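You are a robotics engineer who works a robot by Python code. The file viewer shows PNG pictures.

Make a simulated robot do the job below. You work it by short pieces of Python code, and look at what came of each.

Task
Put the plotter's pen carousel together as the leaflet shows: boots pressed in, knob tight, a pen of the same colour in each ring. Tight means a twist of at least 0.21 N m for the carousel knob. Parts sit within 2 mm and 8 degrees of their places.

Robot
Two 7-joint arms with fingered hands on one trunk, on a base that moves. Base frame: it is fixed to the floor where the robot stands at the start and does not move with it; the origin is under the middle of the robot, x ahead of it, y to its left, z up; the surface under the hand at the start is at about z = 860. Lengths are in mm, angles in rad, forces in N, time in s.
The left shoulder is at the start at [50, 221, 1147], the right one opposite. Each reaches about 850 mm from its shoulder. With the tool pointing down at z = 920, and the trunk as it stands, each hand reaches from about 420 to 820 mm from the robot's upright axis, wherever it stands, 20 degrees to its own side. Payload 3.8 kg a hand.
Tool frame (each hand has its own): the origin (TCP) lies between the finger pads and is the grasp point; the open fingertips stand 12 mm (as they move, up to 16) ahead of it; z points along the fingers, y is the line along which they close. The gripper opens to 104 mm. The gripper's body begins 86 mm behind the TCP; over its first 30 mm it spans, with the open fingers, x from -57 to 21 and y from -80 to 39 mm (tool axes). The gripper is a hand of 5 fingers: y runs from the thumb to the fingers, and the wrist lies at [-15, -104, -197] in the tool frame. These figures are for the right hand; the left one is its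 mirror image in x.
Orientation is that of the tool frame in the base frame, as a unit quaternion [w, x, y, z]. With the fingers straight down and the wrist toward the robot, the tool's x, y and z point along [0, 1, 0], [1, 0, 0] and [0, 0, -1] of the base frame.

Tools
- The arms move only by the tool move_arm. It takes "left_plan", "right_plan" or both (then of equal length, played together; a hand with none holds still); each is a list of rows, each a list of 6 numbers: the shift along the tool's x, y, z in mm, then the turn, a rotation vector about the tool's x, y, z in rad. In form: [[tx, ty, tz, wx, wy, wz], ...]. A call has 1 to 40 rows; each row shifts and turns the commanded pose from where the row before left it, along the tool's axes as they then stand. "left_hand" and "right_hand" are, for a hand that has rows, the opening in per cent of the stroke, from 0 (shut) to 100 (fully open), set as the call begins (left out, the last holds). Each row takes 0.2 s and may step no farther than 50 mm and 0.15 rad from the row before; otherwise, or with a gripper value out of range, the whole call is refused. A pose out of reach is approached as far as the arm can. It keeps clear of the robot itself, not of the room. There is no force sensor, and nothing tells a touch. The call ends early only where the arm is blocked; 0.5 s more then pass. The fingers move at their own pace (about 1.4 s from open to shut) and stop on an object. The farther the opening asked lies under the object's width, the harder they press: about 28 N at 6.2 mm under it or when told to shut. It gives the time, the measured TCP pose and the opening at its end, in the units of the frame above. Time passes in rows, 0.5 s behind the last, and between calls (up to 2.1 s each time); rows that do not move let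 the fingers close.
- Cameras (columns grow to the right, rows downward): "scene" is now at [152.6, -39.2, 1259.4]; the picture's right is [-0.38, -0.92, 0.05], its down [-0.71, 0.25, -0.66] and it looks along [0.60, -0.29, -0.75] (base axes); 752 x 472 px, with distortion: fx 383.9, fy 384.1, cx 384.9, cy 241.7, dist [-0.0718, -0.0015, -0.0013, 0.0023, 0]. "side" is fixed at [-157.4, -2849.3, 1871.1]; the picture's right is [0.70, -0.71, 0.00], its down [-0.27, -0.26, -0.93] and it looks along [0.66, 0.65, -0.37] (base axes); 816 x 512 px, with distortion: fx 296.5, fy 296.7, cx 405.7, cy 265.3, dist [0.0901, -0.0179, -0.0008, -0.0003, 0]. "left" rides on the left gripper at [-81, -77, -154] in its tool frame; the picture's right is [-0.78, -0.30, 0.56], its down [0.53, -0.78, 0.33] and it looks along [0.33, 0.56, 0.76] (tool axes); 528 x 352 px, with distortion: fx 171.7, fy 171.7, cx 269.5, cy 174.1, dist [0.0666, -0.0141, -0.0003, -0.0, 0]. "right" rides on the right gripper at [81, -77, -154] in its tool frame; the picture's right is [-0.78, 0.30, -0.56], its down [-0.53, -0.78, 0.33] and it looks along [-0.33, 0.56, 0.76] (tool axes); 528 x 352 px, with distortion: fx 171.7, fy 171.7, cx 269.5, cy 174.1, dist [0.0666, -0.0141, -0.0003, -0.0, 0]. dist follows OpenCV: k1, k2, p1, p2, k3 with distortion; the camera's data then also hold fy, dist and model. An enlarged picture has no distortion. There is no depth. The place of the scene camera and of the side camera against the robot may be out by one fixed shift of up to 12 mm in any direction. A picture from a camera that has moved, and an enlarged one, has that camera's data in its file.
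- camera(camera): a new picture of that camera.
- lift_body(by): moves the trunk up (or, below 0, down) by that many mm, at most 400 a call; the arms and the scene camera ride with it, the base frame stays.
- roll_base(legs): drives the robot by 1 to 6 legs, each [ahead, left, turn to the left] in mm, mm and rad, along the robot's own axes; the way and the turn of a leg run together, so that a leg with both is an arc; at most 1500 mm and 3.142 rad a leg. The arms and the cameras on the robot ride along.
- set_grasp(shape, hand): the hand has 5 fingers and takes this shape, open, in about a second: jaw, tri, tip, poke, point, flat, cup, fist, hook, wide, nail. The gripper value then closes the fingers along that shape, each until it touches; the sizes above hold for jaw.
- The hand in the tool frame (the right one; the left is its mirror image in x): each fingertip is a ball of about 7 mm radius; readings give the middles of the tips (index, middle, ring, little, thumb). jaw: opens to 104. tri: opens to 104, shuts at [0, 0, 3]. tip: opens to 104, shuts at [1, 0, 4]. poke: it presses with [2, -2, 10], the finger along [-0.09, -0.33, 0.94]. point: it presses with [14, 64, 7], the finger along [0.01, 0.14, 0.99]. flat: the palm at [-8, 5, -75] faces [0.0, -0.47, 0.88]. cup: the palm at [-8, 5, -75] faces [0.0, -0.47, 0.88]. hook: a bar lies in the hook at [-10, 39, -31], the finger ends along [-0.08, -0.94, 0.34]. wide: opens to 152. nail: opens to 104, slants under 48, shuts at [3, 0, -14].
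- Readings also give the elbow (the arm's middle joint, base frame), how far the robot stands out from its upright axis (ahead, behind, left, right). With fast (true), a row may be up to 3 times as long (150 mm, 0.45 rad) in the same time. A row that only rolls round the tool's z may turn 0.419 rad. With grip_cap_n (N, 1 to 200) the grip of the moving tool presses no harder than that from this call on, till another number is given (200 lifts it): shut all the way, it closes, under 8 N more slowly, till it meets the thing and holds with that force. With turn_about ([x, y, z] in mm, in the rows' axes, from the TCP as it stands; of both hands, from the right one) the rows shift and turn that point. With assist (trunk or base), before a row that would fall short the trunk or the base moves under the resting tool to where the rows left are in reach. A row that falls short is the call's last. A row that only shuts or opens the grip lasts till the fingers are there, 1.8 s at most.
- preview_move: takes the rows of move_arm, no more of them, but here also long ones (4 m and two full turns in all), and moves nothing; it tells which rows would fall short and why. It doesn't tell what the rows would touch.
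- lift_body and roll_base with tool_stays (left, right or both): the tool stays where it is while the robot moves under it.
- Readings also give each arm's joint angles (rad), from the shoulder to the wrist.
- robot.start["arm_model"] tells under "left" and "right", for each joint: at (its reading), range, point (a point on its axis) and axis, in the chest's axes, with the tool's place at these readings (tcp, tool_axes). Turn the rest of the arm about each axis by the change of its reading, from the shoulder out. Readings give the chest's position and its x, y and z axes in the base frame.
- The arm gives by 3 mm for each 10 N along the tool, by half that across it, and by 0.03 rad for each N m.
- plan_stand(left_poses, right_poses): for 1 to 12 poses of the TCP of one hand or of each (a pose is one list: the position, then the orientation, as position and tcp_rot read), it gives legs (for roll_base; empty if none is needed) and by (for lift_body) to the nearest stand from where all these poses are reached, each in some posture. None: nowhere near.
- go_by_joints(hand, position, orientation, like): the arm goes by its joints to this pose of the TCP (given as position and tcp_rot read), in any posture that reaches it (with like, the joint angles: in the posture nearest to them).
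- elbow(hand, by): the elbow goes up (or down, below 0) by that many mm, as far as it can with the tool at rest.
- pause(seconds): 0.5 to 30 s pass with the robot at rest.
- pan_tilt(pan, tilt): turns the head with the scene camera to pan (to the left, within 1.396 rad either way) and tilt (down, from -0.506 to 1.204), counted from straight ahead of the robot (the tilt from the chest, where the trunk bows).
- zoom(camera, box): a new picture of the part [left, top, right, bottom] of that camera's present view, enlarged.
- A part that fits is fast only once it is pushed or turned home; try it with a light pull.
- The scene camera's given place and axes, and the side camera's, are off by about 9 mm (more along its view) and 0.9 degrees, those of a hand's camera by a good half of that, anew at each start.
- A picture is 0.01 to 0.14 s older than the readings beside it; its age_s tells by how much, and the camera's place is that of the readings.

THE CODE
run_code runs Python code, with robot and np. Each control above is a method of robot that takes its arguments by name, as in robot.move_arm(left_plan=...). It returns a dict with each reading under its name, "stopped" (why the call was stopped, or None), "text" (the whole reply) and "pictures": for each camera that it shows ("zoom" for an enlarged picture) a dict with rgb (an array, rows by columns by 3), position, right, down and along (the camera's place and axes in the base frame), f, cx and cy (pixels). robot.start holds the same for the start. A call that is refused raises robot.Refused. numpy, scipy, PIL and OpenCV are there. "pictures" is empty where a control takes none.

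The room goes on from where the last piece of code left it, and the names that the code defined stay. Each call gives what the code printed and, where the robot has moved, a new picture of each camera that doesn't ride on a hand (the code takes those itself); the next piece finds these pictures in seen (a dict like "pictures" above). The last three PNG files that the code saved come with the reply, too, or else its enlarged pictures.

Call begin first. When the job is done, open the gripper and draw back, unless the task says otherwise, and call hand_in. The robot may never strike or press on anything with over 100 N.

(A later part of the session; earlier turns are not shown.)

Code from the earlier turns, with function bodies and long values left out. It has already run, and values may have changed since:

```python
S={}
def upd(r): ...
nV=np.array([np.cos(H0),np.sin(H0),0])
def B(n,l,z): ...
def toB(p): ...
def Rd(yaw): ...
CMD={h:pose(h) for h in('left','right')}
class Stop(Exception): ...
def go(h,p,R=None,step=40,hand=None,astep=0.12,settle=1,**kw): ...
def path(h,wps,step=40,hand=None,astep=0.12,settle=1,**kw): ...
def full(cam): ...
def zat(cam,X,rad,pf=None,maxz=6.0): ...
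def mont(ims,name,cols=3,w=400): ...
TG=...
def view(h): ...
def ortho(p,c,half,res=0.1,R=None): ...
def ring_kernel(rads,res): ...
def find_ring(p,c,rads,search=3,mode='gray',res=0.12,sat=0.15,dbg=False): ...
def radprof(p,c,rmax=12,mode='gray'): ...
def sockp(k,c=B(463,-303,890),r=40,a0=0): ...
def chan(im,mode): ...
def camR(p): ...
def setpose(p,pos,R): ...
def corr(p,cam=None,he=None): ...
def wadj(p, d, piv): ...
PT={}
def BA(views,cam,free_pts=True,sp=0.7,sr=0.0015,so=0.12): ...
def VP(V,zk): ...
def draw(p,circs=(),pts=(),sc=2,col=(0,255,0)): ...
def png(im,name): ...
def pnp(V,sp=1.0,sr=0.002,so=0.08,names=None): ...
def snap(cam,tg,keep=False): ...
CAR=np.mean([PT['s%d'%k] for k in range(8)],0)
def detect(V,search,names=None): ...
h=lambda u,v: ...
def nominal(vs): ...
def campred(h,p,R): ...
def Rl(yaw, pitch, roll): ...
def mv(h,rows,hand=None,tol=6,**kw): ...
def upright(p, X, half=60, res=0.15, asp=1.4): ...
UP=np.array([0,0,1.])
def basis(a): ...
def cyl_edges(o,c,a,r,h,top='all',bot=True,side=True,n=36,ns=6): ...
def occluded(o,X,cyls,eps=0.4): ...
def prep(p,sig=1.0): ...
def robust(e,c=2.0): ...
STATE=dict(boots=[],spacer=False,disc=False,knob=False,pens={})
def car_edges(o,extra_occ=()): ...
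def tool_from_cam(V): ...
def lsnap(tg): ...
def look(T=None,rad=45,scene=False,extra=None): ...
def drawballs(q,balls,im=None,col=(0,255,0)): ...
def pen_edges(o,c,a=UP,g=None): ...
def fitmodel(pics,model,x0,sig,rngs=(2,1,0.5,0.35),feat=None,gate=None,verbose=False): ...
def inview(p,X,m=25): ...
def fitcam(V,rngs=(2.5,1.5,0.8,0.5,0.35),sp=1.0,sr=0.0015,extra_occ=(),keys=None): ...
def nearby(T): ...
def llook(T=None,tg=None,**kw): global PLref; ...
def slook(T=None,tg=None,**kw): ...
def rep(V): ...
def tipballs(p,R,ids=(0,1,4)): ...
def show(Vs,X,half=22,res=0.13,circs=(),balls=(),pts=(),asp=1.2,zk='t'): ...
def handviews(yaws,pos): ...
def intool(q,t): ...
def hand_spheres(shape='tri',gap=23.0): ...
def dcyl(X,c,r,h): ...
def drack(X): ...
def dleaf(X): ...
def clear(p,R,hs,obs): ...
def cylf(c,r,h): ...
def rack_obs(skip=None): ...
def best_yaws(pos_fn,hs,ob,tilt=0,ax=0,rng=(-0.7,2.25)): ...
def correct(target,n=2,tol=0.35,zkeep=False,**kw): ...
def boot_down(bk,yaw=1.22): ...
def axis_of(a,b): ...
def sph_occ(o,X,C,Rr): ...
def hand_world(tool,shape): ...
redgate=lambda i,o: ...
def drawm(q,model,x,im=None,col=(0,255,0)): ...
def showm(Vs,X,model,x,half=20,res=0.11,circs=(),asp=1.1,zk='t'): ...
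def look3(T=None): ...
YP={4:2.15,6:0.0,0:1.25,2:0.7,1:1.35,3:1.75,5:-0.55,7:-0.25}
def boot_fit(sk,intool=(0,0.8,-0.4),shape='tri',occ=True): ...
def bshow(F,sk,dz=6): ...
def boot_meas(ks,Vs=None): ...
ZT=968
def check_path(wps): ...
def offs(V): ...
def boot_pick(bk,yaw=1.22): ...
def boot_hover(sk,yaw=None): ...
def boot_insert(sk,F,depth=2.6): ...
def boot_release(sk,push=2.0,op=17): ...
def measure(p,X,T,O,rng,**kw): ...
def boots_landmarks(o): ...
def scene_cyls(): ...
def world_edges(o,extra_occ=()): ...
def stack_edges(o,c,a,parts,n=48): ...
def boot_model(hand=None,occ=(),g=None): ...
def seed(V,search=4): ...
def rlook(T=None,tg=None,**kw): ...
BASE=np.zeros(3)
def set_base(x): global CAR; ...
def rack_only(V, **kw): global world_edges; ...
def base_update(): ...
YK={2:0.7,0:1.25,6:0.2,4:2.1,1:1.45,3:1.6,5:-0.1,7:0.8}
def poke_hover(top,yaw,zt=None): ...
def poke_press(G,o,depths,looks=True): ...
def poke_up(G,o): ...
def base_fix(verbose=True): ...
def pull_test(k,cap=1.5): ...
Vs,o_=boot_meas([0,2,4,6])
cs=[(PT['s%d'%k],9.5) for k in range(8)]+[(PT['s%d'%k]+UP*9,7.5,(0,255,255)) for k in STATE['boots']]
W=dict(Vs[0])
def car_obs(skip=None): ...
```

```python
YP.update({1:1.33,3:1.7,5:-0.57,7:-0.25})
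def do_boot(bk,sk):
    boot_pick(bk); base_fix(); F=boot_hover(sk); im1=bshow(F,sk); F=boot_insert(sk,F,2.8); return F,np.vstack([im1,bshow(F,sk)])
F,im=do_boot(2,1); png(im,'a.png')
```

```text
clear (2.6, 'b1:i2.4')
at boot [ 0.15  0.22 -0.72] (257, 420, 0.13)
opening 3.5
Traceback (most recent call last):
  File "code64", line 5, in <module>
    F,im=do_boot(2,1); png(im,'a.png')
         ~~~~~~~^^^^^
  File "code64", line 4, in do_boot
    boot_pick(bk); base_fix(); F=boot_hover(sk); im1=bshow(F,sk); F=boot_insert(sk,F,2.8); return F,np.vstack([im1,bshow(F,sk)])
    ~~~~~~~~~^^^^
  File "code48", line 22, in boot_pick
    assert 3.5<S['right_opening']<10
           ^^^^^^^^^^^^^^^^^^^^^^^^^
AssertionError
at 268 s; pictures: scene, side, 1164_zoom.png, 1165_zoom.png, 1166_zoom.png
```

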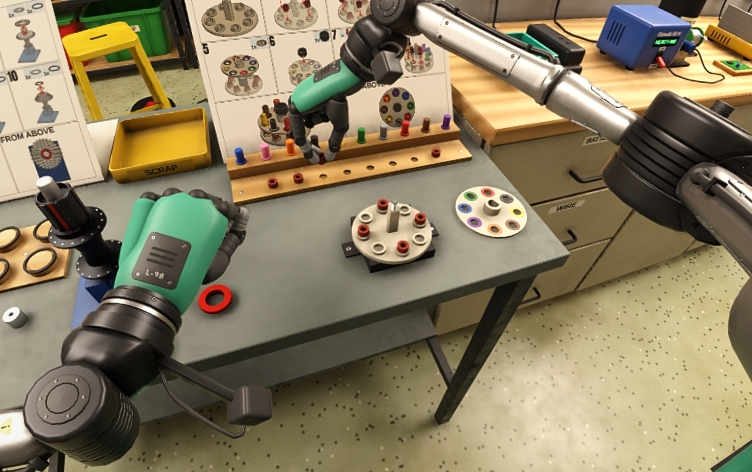

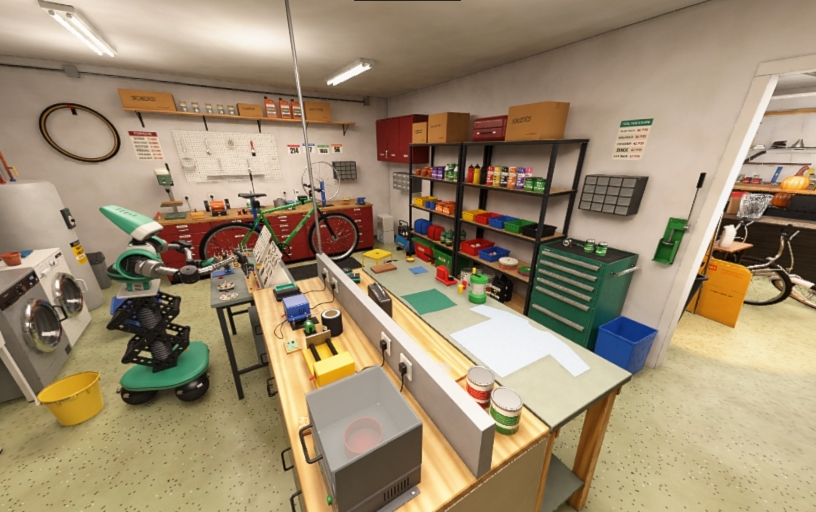

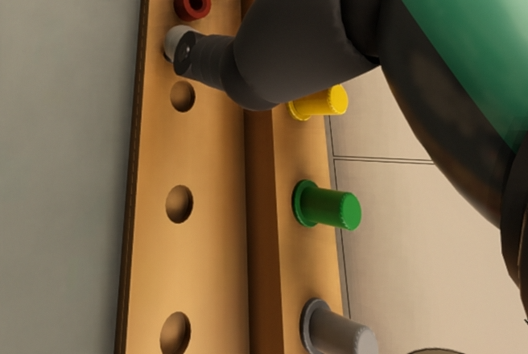

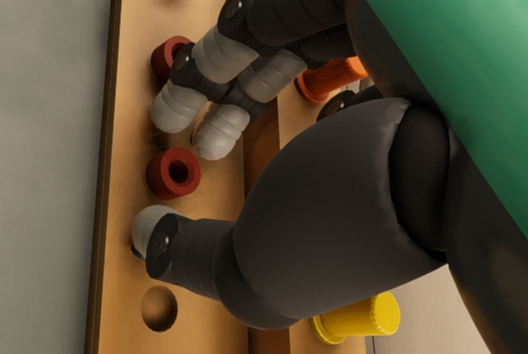

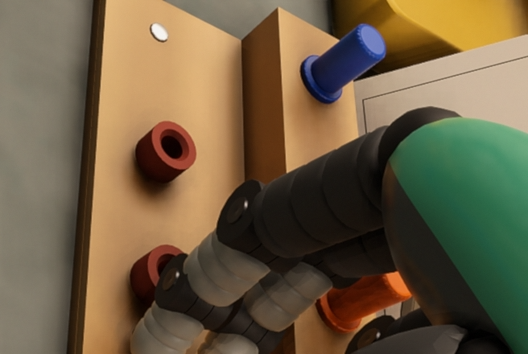

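```python
mv('right',[[0]*6]*2); print(S['right_opening'],S['right_fingertips'])
Vs=look3(); p,R=Vs[2]['tool']
png(show(Vs,p-UP*6,18,0.1,circs=[(p+R@[0,1,-0.5],7.5)]),'a.png')
```

```text
3.5 [[8.7, 9.4, 4.1], [-8.5, 8.7, 4.0], [-24.9, -5.3, -64.5], [-36.7, -7.1, -71.2], [0.3, -10.7, 2.9]]
at 269 s; pictures: scene, side, a.png
```

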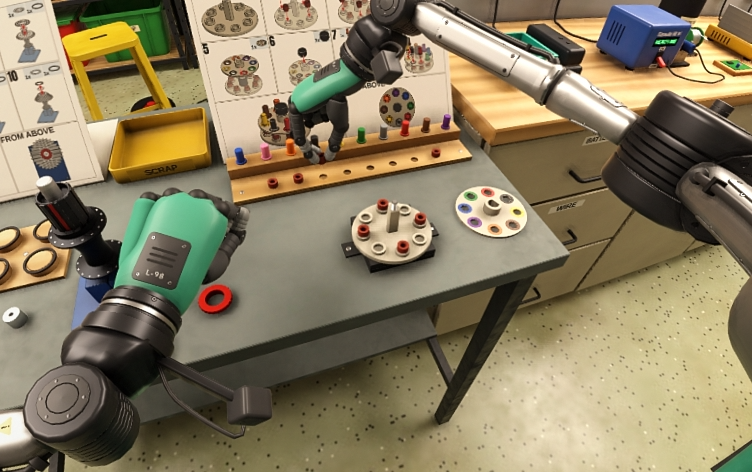

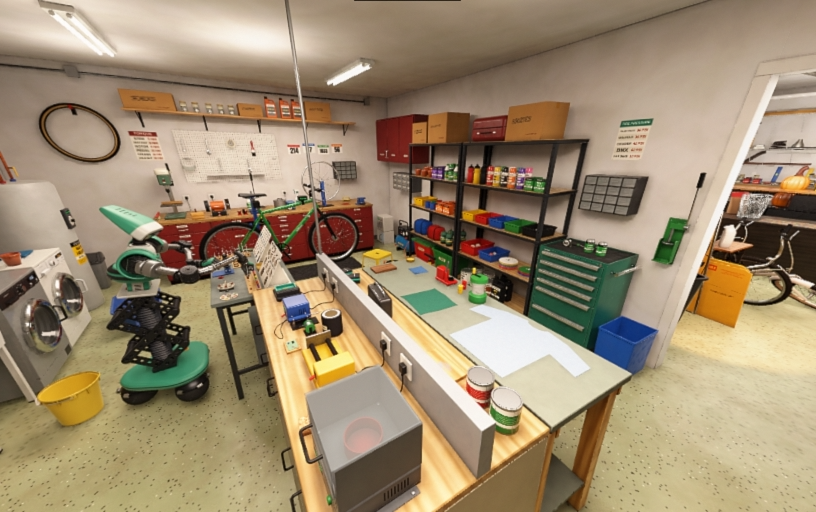

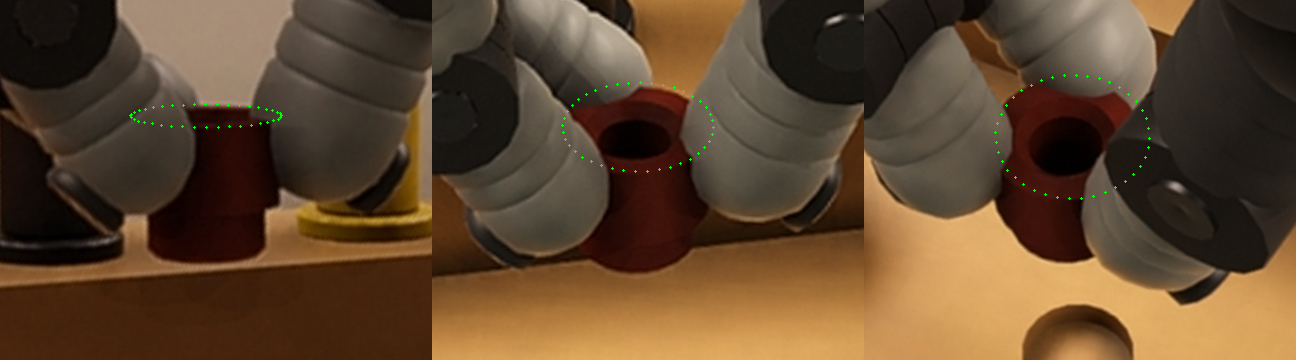

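```python
import inspect
def boot_pick(bk,yaw=1.22):
    Tb=PT['b%d'%bk]; R=Rd(yaw); G=Tb-R[:,1]*1.4; G[2]=882.3
    print('clear',clear(G,R,hand_spheres('tri',22),rack_obs(bk)))
    p=CMD['right'][0]; o0=B(-2,0.7,1.2)
    wps=[(np.r_[p[:2],max(p[2],ZT)],None),(np.r_[G[:2],ZT]-nV*15,R),(G+UP*50-o0,R),(G+UP*18-o0,R,16)]
    check_path(wps+[(G,R)]); path('right',wps,hand=22,settle=2)
    V1=rlook(); o=offs(V1); assert np.linalg.norm(o)<6 and V1['q'][0]>100,(o,V1['q'])
    go('right',G+UP*10-o,None,step=5); V2=rlook(); o=(o+2*offs(V2))/3
    go('right',G-UP*0.7-o,None,step=4); V3=rlook(); e=V3['tool'][0]-G; print('at boot',toB(e),V3['q'])
    if np.linalg.norm(e[:2])>1.2 or e[2]>0.8:
        go('right',CMD['right'][0]-e*[0.7,0.7,1 if e[2]>0.8 else 0],None); V3=rlook(); e=V3['tool'][0]-G; print('at boot',toB(e),V3['q'])
    assert np.linalg.norm(e[:2])<1.6 and e[2]<1.3
    mv('right',[[0]*6]*4,hand=0,grip_cap_n=9)
    path('right',[(CMD['right'][0]+UP*9,None,3),(CMD['right'][0]+UP*33,None,8)],settle=0); ft=S['right_fingertips']; print('opening',S['right_opening'],ft[0][1]-ft[4][1])
    STATE['tray'].remove(bk)
    assert 17<ft[0][1]-ft[4][1]<25
base_fix(); F=boot_hover(1); im1=bshow(F,1); F=boot_insert(1,F,2.8); png(np.vstack([im1,bshow(F,1)]),'a.png')
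```

```text
base [ 0.2  -0.03] deg -1.22 [(320, 389)]
camq [(298, 428), (290, 332), (290, 361)] bottom-socket [ 0.25 -0.34  7.57] tilt [-0.02  0.04] sd [0.12 0.15 0.07] [(33, 46), (20, 33), (18, 32)] in tool [ 0.74  1.38 -0.74] true-cmd [-1.03 -0.42  1.01]
camq [(281, 406), (281, 318), (286, 357)] bottom-socket [-0.24  0.07  3.57] tilt [-0.01  0.05] sd [0.12 0.15 0.09] [(25, 43), (19, 34), (18, 33)] in tool [ 0.81  1.45 -0.92] true-cmd [-1.05 -0.27  1.39]
camq [(259, 352), (266, 311), (285, 353)] bottom-socket [ 0.15  1.45 -0.89] tilt [ 0.01 -0.02] sd [0.13 0.14 0.11] [(8, 17), (18, 33), (18, 31)] in tool [ 0.36  1.03 -0.88] true-cmd [-0.86  0.65  3.14]
at 274 s; pictures: scene, side, a.png
```

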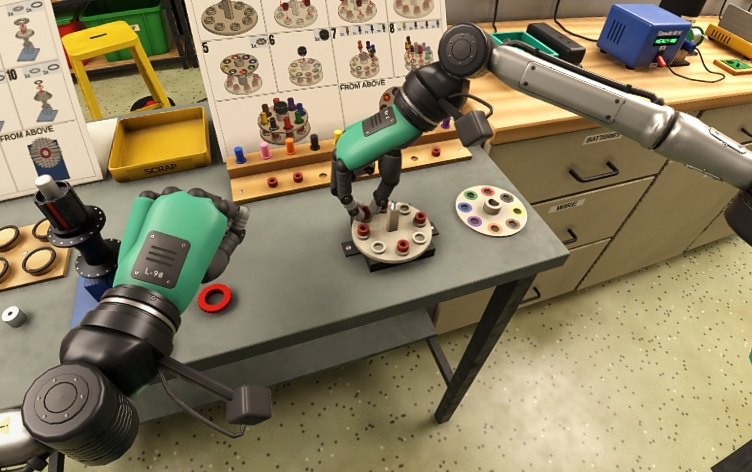

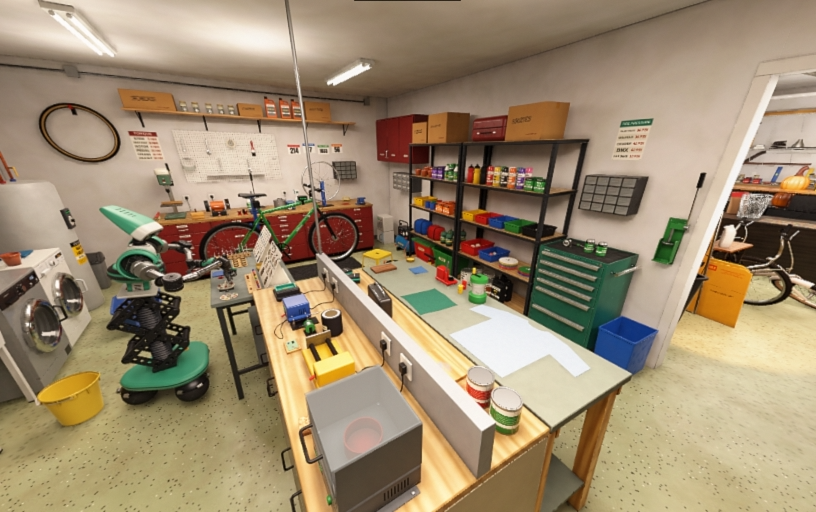

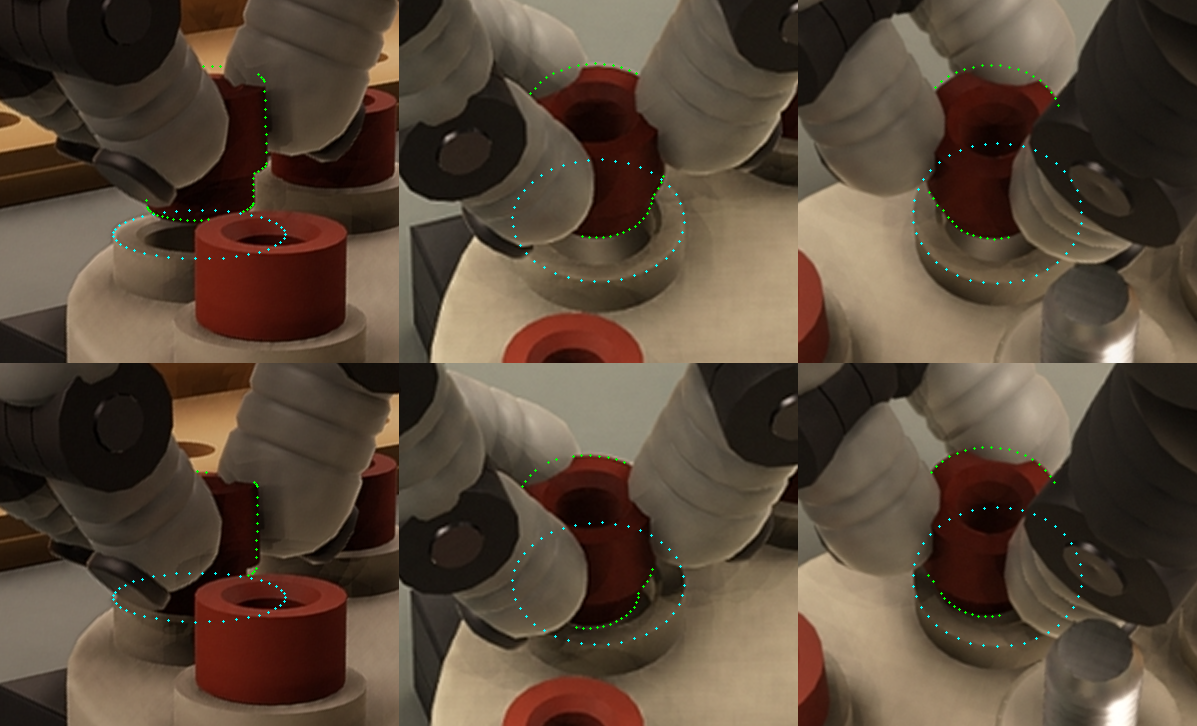

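```python
def boot_mend(sk,F,n=4):
    for i in range(n):
        e=F['bot']-PT['s%d'%sk]
        if e[2]<-1.7 and np.linalg.norm(e[:2])<1.0: return F,True
        d=-e*[0.85,0.85,0]
        if np.linalg.norm(e[:2])>0.6: path('right',[(CMD['right'][0]+d+UP*1.3,None,1.0),(CMD['right'][0]+d,None,0.7)])
        else: go('right',CMD['right'][0]+d-UP*0.8,None,step=0.7)
        F=boot_fit(sk,F['it'])
    e=F['bot']-PT['s%d'%sk]; return F,bool(e[2]<-1.7 and np.linalg.norm(e[:2])<1.0)
F,ok=boot_mend(1,F,2); print(ok); png(bshow(F,1),'a.png')
```

```text
camq [(253, 346), (269, 313), (268, 347)] bottom-socket [ 0.18 -0.09 -1.92] tilt [0.03 0.02] sd [0.14 0.15 0.14] [(10, 16), (8, 16), (11, 20)] in tool [ 0.43  1.19 -0.79] true-cmd [-0.37  0.79  2.18]
True
at 275 s; pictures: scene, side, a.png
```

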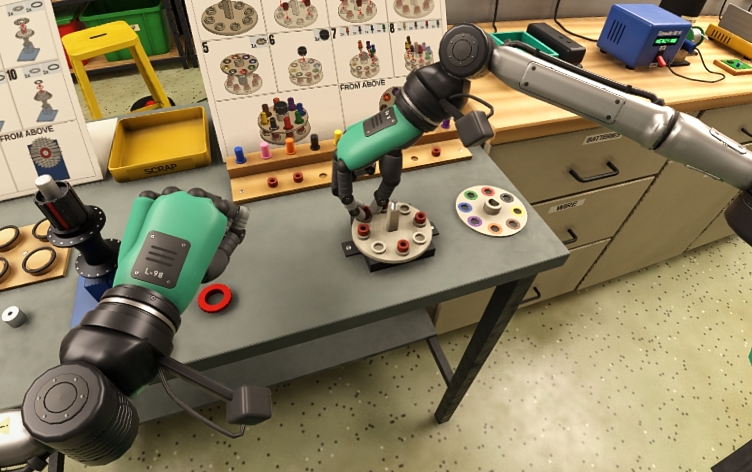

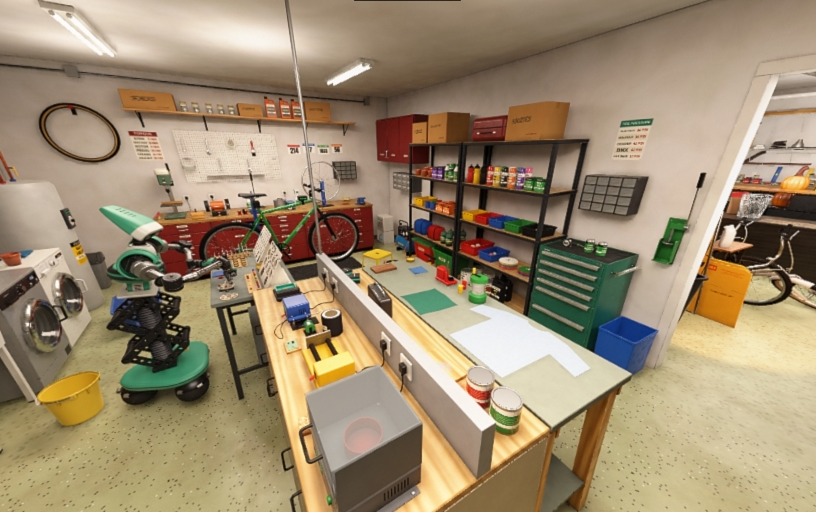

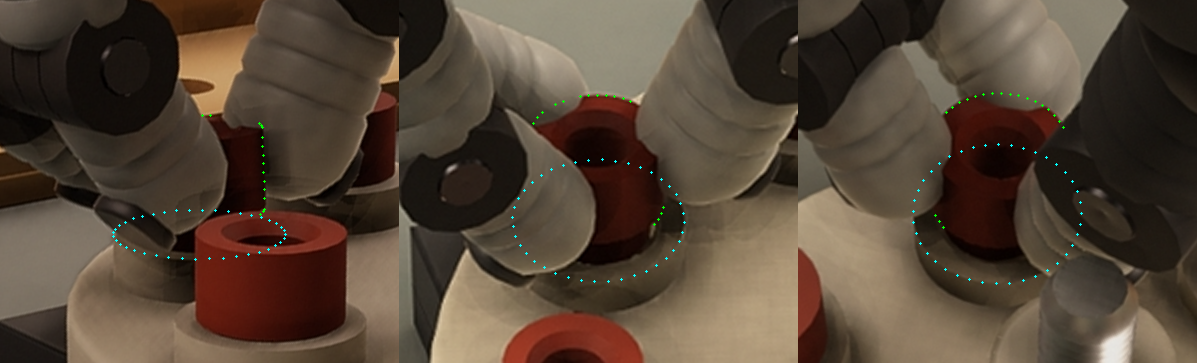

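```python
def boot_release(sk,push=2.0,op=15):
    if push:
        go('right',CMD['right'][0]-UP*push,None,step=1.0); go('right',CMD['right'][0]+UP*0.8,None,step=1.5,settle=0)
    mv('right',[[0]*6]*3,hand=op); ft=S['right_fingertips']; print('released',S['right_opening'],ft[0][1]-ft[4][1])
    path('right',[(CMD['right'][0]+UP*12,None,4),(CMD['right'][0]*[1,1,0]+UP*975,None,20),(CAR+B(70,-10,90),Rd(1.2))],settle=2)
    STATE['boots'].append(sk); base_fix(); Vs,o=boot_meas([sk]); x=o[sk][0]
    im=showm(Vs,PT['s%d'%sk]+UP*4,o[sk][1],x,20,0.11,zk='k%d'%sk); png(im,'a.png')
    e=x[:3]-PT['s%d'%sk]; assert np.linalg.norm(e[:2])<1 and e[2]<11.5 and sum(1 for _ in x)>0
    return im
def do_boot(bk,sk):
    boot_pick(bk); F=boot_hover(sk); im1=bshow(F,sk); F=boot_insert(sk,F,2.8); F,ok=boot_mend(sk,F,2); print('entered',ok); return F,np.vstack([im1,bshow(F,sk)])
im0=boot_release(1,2.2)
F,im=do_boot(1,3); png(np.vstack([im0,im]),'a.png')
```

```text
released 15.8 29.700000000000003
base [0.1 0. ] deg -0.99 [(338, 420)]
boot 1 top-socket [-0.34  0.03  9.39] tilt [-0.01  0.  ] sdz 0.09 [(27, 40), (23, 40), (23, 41)]
clear (2.6, 'b0:i2.4')
at boot [-0.02  0.51  0.92] (97, 146, 0.09)
at boot [0.05 0.54 0.94] (99, 147, 0.09)
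opening 6.8 21.4
camq [(248, 344), (229, 252), (238, 294)] bottom-socket [1.55 1.06 8.49] tilt [-0.04  0.05] sd [0.14 0.16 0.08] [(18, 33), (16, 23), (20, 34)] in tool [0.12 2.   0.03] true-cmd [-0.22  0.64  2.67]
camq [(214, 301), (192, 215), (245, 295)] bottom-socket [-0.76  0.09  3.29] tilt [-0.04  0.07] sd [0.14 0.15 0.08] [(16, 33), (15, 23), (15, 35)] in tool [0.18 2.17 0.01] true-cmd [-0.82  0.88  2.93]
camq [(158, 233), (182, 207), (217, 290)] bottom-socket [-0.2  -0.25 -2.79] tilt [-0.02  0.05] sd [0.21 0.19 0.14] [(0, 6), (18, 20), (12, 23)] in tool [0.31 1.8  0.18] true-cmd [-0.45  0.66  3.02]
entered True
at 293 s; pictures: scene, side, a.png
```

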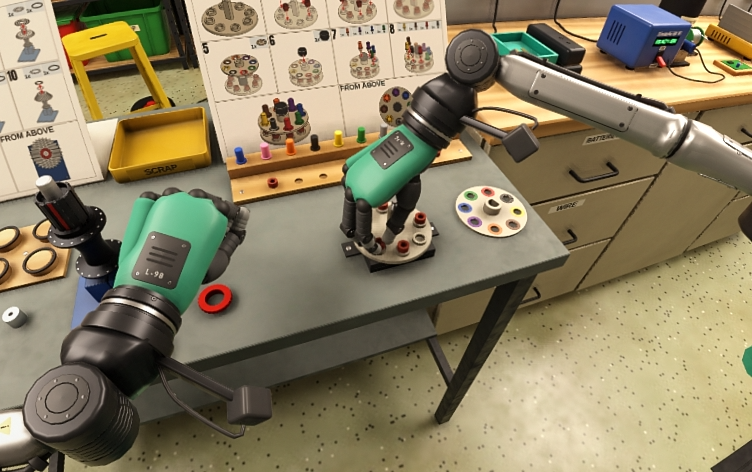

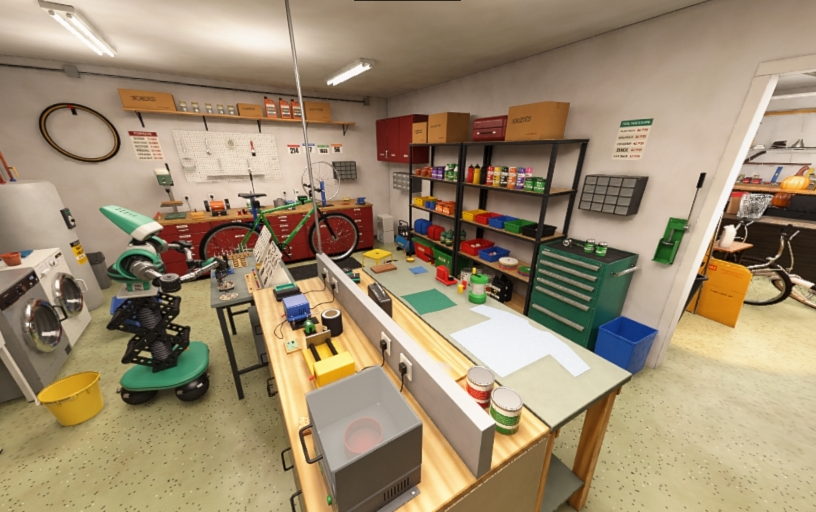

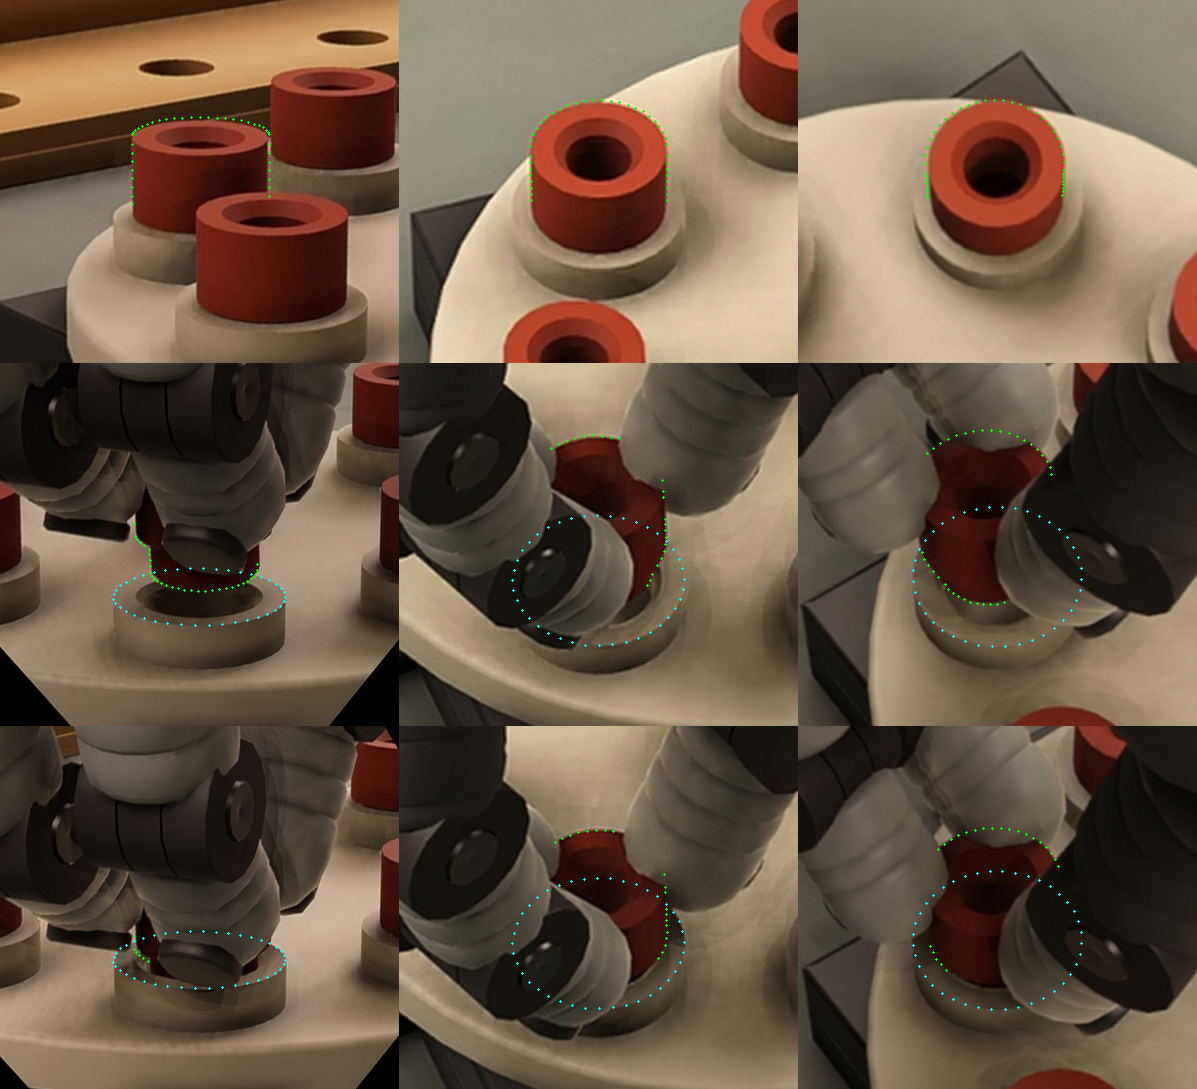

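```python
O0=B(-1.6,0.4,1.2)
def rebase(V=None,gain=0.7):
    V=V or rlook(); d=gain*(offs(V)-O0)
    if V['q'][0]>80 and np.linalg.norm(d)<6: CMD['right']=(CMD['right'][0]+d,CMD['right'][1])
    print('rebase',toB(d),V['q'])
im0=boot_release(3,1.6); rebase()
F,im=do_boot(0,7); png(np.vstack([im0,im]),'a.png')
```

```text
released 15.1 30.6
base [-0.14  0.29] deg -0.23 [(355, 450)]
boot 3 top-socket [-0.46  0.08  8.76] tilt [-0.02  0.04] sdz 0.08 [(35, 41), (37, 41), (36, 41)]
rebase [1.27 0.82 0.46] (381, 546, 0.1)
clear (4.2, 'pink:r1.1')
at boot [-0.08 -0.27 -0.36] (99, 125, 0.07)
opening 7.6 22.299999999999997
camq [(357, 548), (368, 430), (312, 420)] bottom-socket [ 0.48 -0.72  6.75] tilt [-0.05 -0.01] sd [0.22 0.21 0.27] [(0, 0), (21, 27), (26, 39)] in tool [ 0.72  0.87 -0.72] true-cmd [-2.28 -1.03  0.21]
camq [(354, 546), (361, 429), (309, 419)] bottom-socket [0.05 0.65 3.56] tilt [-0.06  0.  ] sd [0.22 0.21 0.25] [(0, 0), (22, 28), (25, 38)] in tool [ 0.85  0.78 -0.87] true-cmd [-2.21 -0.4   0.61]
camq [(350, 534), (364, 425), (312, 411)] bottom-socket [ 0.03  0.1  -2.  ] tilt [-0.01 -0.  ] sd [0.23 0.24 0.25] [(0, 0), (10, 15), (14, 25)] in tool [ 0.78  0.9  -0.74] true-cmd [-1.62 -0.52  1.34]
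entered True
at 314 s; pictures: scene, side, a.png
```

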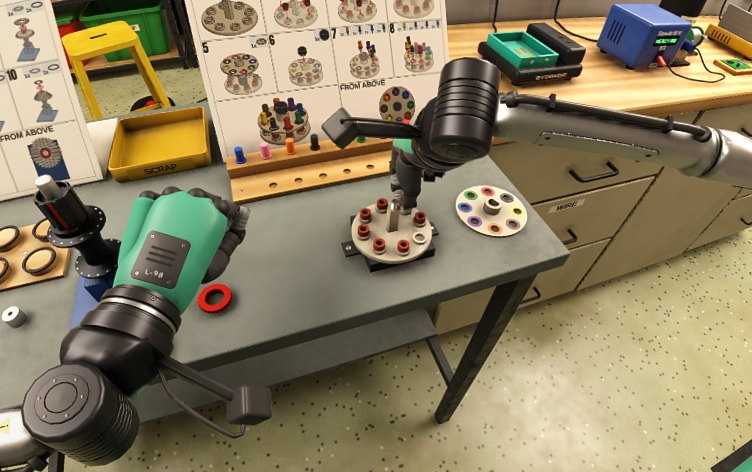

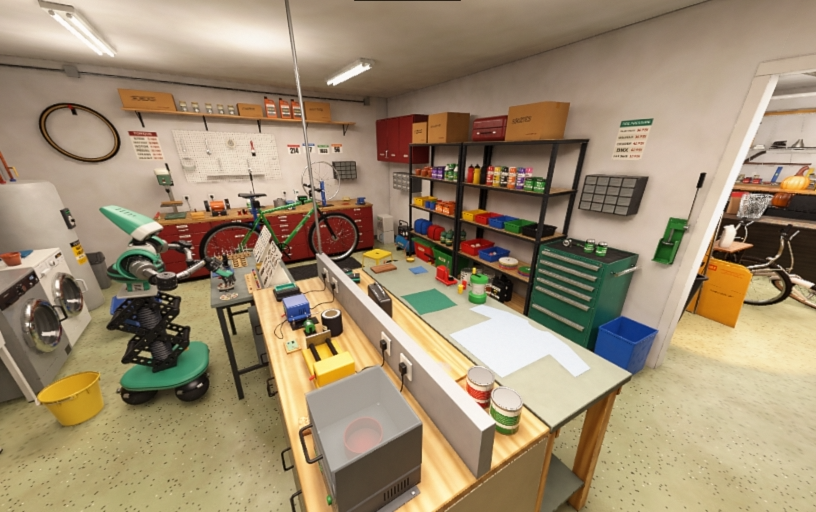

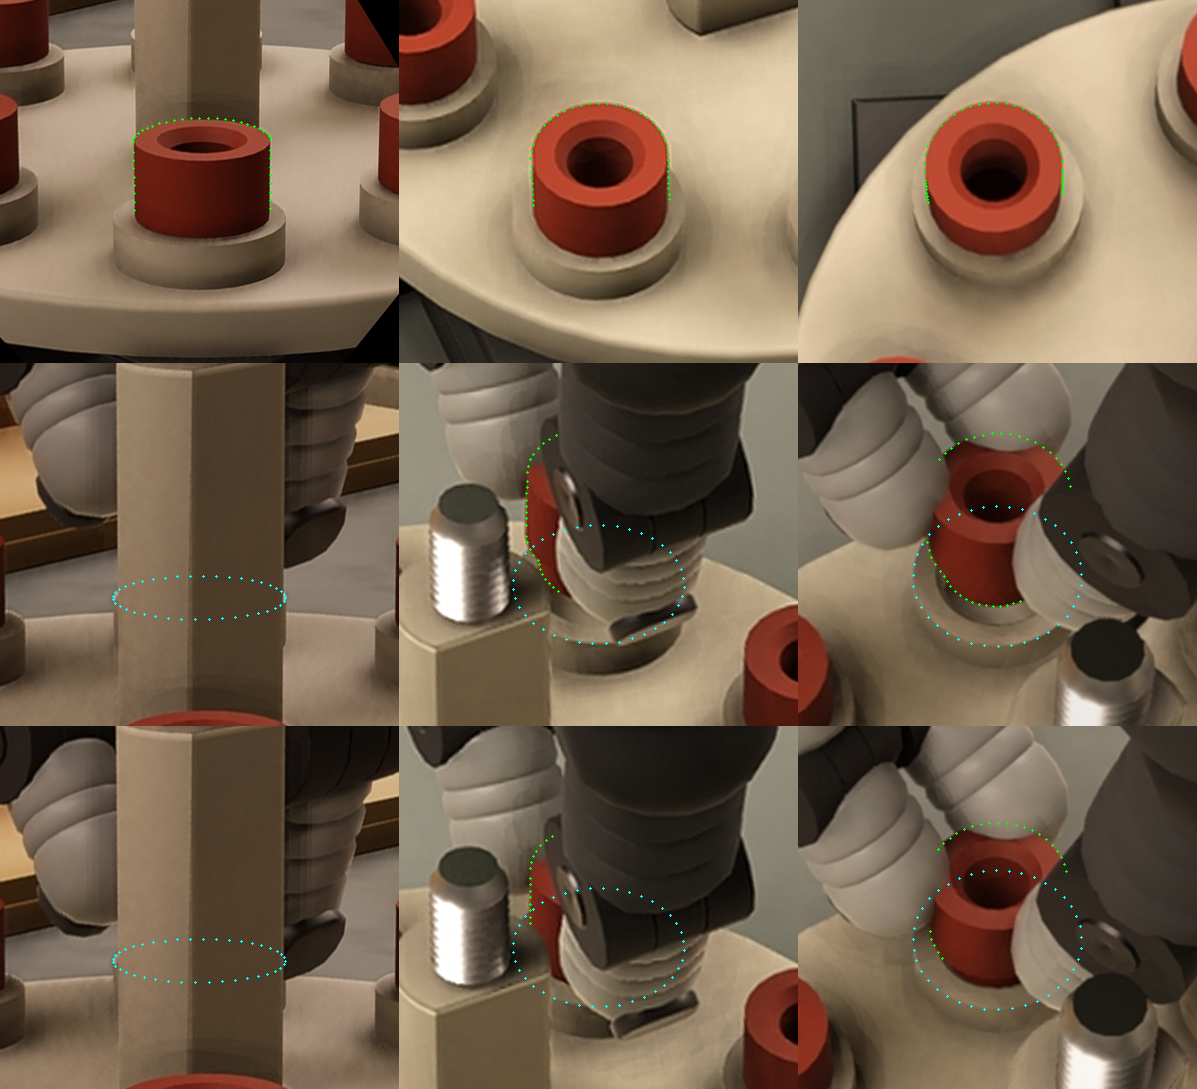

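```python
im0=boot_release(7,2.2); rebase()
F,im=do_boot(7,5); png(np.vstack([im0,im]),'a.png')
```

```text
released 13.8 31.0
base [-0.31  0.34] deg -0.17 [(388, 478)]
boot 7 top-socket [-0.28  0.09  8.88] tilt [-0.05 -0.01] sdz 0.12 [(0, 0), (37, 39), (42, 42)]
rebase [ 0.15 -0.55  0.42] (391, 572, 0.11)
clear (3.8, 'brown:r1.1')
at boot [-0.44  0.73 -0.36] (321, 442, 0.1)
opening 5.8 20.2
camq [(385, 608), (317, 391), (336, 429)] bottom-socket [ 2.09 -1.53  6.42] tilt [-0.05  0.01] sd [0.11 0.23 0.1 ] [(27, 43), (0, 0), (19, 32)] in tool [-0.4   1.39 -0.16] true-cmd [-0.62 -0.19  0.45]
camq [(362, 594), (289, 357), (322, 405)] bottom-socket [-0.23  0.57  3.74] tilt [-0.06  0.01] sd [0.1  0.22 0.1 ] [(22, 41), (0, 0), (20, 31)] in tool [-0.61  1.25 -0.3 ] true-cmd [-0.83  0.43  1.03]
camq [(338, 564), (282, 356), (304, 387)] bottom-socket [-0.76 -0.56 -1.27] tilt [-0.01  0.04] sd [0.12 0.18 0.19] [(5, 8), (0, 0), (22, 32)] in tool [-0.41  1.85 -0.37] true-cmd [-1.37  0.22  2.22]
camq [(339, 566), (281, 356), (307, 387)] bottom-socket [-1.03 -0.33 -0.94] tilt [-0.02  0.03] sd [0.12 0.22 0.24] [(3, 8), (0, 0), (20, 31)] in tool [-0.77  1.74 -0.57] true-cmd [-2.11  0.1   2.34]
camq [(334, 558), (281, 356), (315, 387)] bottom-socket [-0.29 -0.18 -1.95] tilt [ 0.   -0.01] sd [0.13 0.24 0.32] [(3, 5), (0, 0), (10, 21)] in tool [-0.87  1.74 -0.53] true-cmd [-1.9  -0.42  1.39]
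entered True
at 340 s; pictures: scene, side, a.png
```

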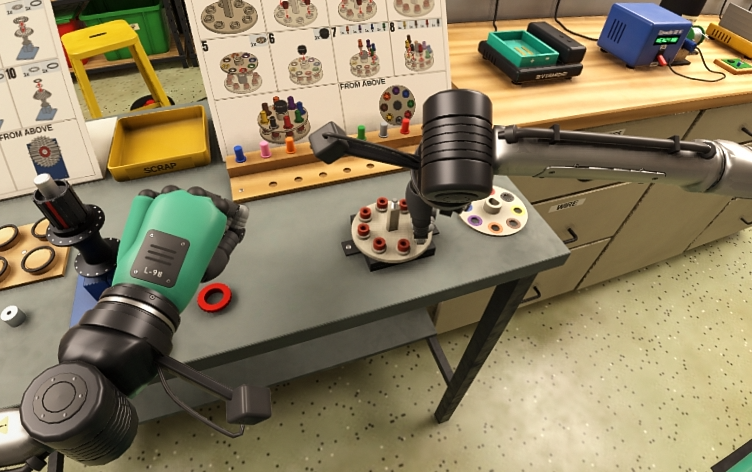

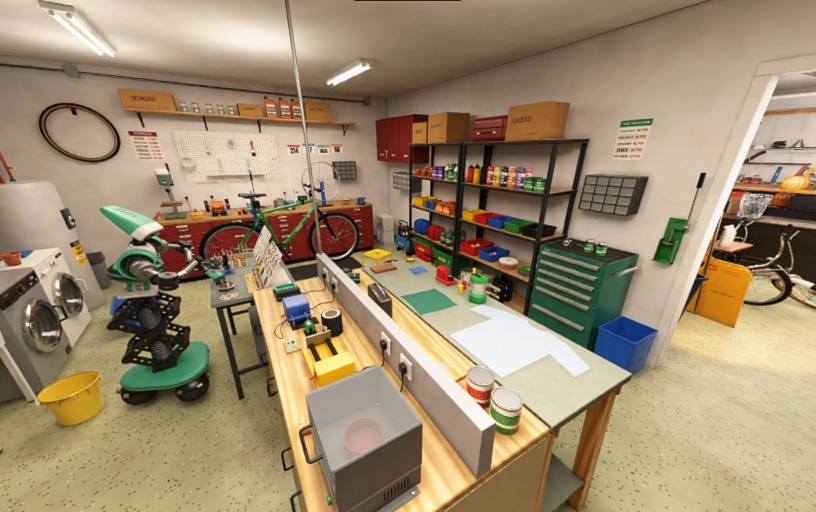

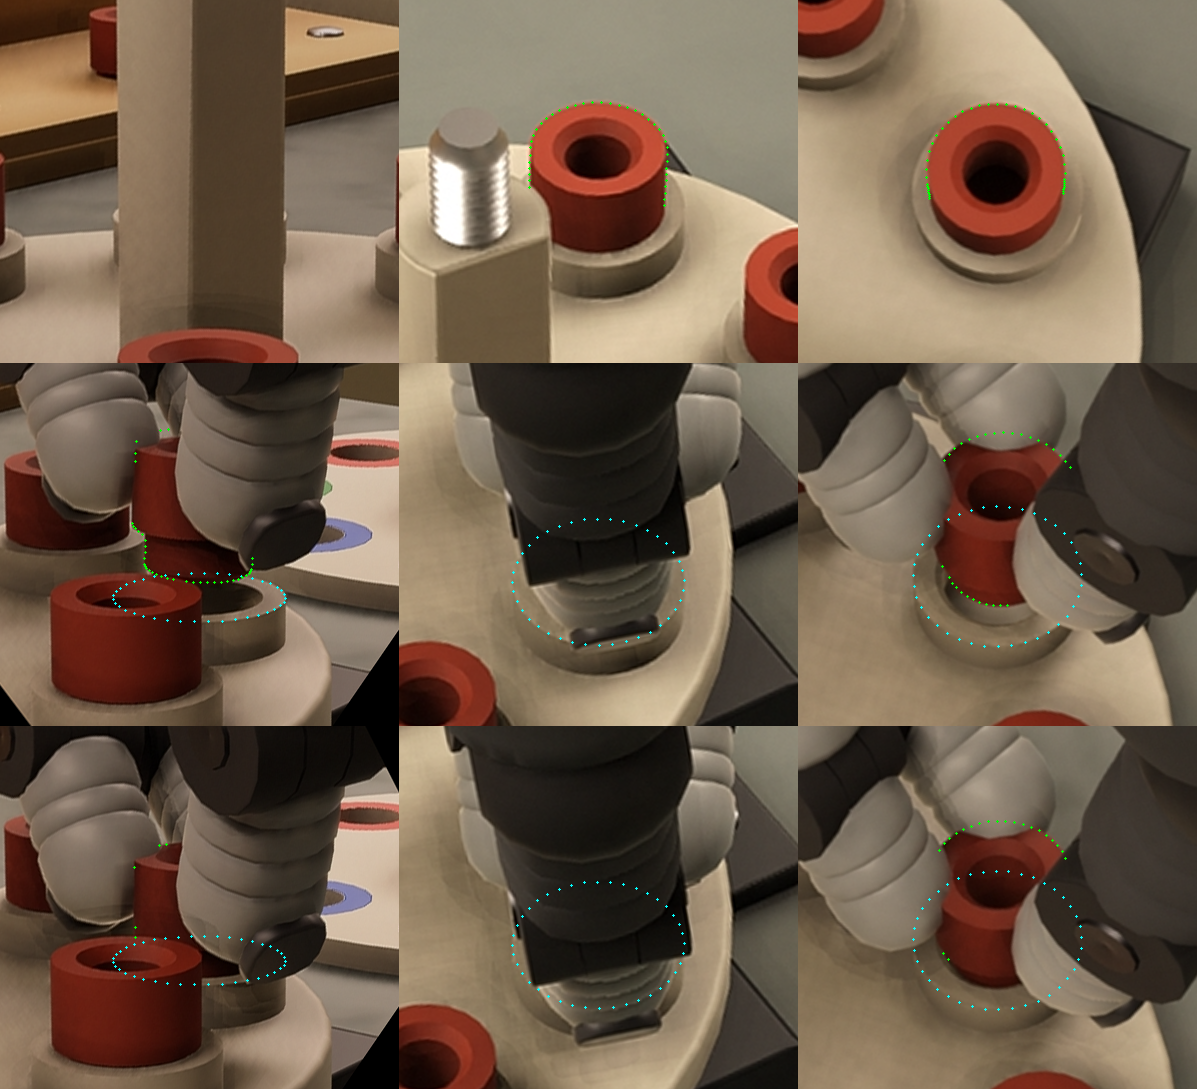

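```python
im0=boot_release(5,2.0,op=14); rebase()
upd(robot.set_grasp(shape='poke',hand='right')); mv('right',[[0]*6]*3); ims=[]
for k in (1,3,5,7):
    G,o,V=poke_hover(PT['s%d'%k]+UP*9,YK[k]); V=poke_press(G,o,(3,11)); ims.append(show([llook(),slook(),V],PT['s%d'%k]+UP*10,18,0.14)); poke_up(G,o)
    go('right',CMD['right'][0]*[1,1,0]+UP*975,None); base_fix(); rebase()
go('right',CAR+B(70,-10,90),Rd(1.2),settle=2)
base_fix(); Vs,o_=boot_meas(range(8))
png(np.vstack(ims),'a.png'); png(upright(VP(Vs[0],'car'),CAR+UP*5,42,0.14,1.6)['rgb'],'b.png')
```

```text
released 14.4 29.0
base [-0.15  0.36] deg -0.20 [(398, 508)]
boot 5 top-socket [-0.23 -0.1   8.86] tilt [-0.01 -0.  ] sdz 0.09 [(32, 38), (40, 40), (44, 44)]
rebase [-0.29  0.15  0.19] (400, 601, 0.11)
over 3 true [ 0.07  1.01 -1.41] force~5 N (296, 531, 0.17) tip [1.7, -0.7, 3.4] read err [-2.98  0.6   2.52]
over 11 true [ 0.25  2.84 -1.62] force~31 N (329, 528, 0.13) tip [3.7, -0.8, 0.8] read err [-0.66  2.49 10.42]
base [0.34 0.37] deg 0.02 [(385, 508)]
rebase [-0.86  0.1   0.  ] (368, 548, 0.11)
over 3 true [ 0.44  1.87 -1.31] force~6 N (274, 505, 0.12) tip [3.7, -2.0, 2.4] read err [-1.06  1.8   3.12]
over 11 true [ 0.48  2.47 -1.19] force~33 N (254, 504, 0.13) tip [3.7, -2.0, 2.4] read err [-1.98  2.2  11.62]
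base [0.45 0.34] deg -0.10 [(410, 508)]
rebase [0.7  0.57 1.06] (392, 530, 0.1)
over 3 true [ 0.54 -0.89 -0.86] force~7 N (392, 503, 0.08) tip [1.3, -0.2, 3.0] read err [-1.38 -0.86  4.11]
over 11 true [ 2.67 -0.56 -2.42] force~29 N (260, 502, 0.18) tip [3.2, -3.6, 1.8] read err [ 1.01 -0.49  9.21]
base [0.11 0.05] deg -1.21 [(441, 508)]
rebase [ 0.16 -1.63 -0.41] (448, 528, 0.08)
over 3 true [ 0.85  1.47 -1.85] force~4 N (415, 524, 0.08) tip [2.2, -1.0, 3.6] read err [-1.44  1.52  1.  ]
over 11 true [ 0.71  1.21 -2.05] force~30 N (404, 519, 0.08) tip [2.2, -1.0, 3.6] read err [-1.71  1.35  8.9 ]
base [0.38 0.18] deg 0.39 [(411, 508)]
rebase [0.3  0.84 0.06] (441, 566, 0.08)
base [0.33 0.22] deg 0.39 [(431, 508)]
boot 0 top-socket [-0.11  0.06  8.82] tilt [-0.05  0.02] sdz 0.09 [(29, 38), (41, 41), (37, 42)]
boot 1 top-socket [-0.27 -0.02  9.48] tilt [-0.01 -0.  ] sdz 0.09 [(26, 40), (18, 40), (23, 41)]
boot 2 top-socket [-0.1   0.04  9.06] tilt [-0.    0.01] sdz 0.09 [(21, 40), (39, 40), (28, 42)]
boot 3 top-socket [-0.03  0.11  8.8 ] tilt [-0.02  0.04] sdz 0.08 [(40, 41), (37, 40), (36, 41)]
boot 4 top-socket [-0.08 -0.01  8.87] tilt [-0.03  0.  ] sdz 0.10 [(25, 41), (41, 41), (38, 42)]
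boot 5 top-socket [-0.04 -0.06  8.89] tilt [-0.02  0.  ] sdz 0.09 [(31, 38), (37, 40), (44, 44)]
boot 6 top-socket [-0.12 -0.03  9.  ] tilt [-0.02  0.01] sdz 0.07 [(33, 41), (33, 40), (43, 43)]
boot 7 top-socket [-0.15 -0.02  8.99] tilt [-0.03 -0.01] sdz 0.13 [(0, 0), (37, 39), (40, 41)]
at 393 s; pictures: scene, side, a.png, b.png
```

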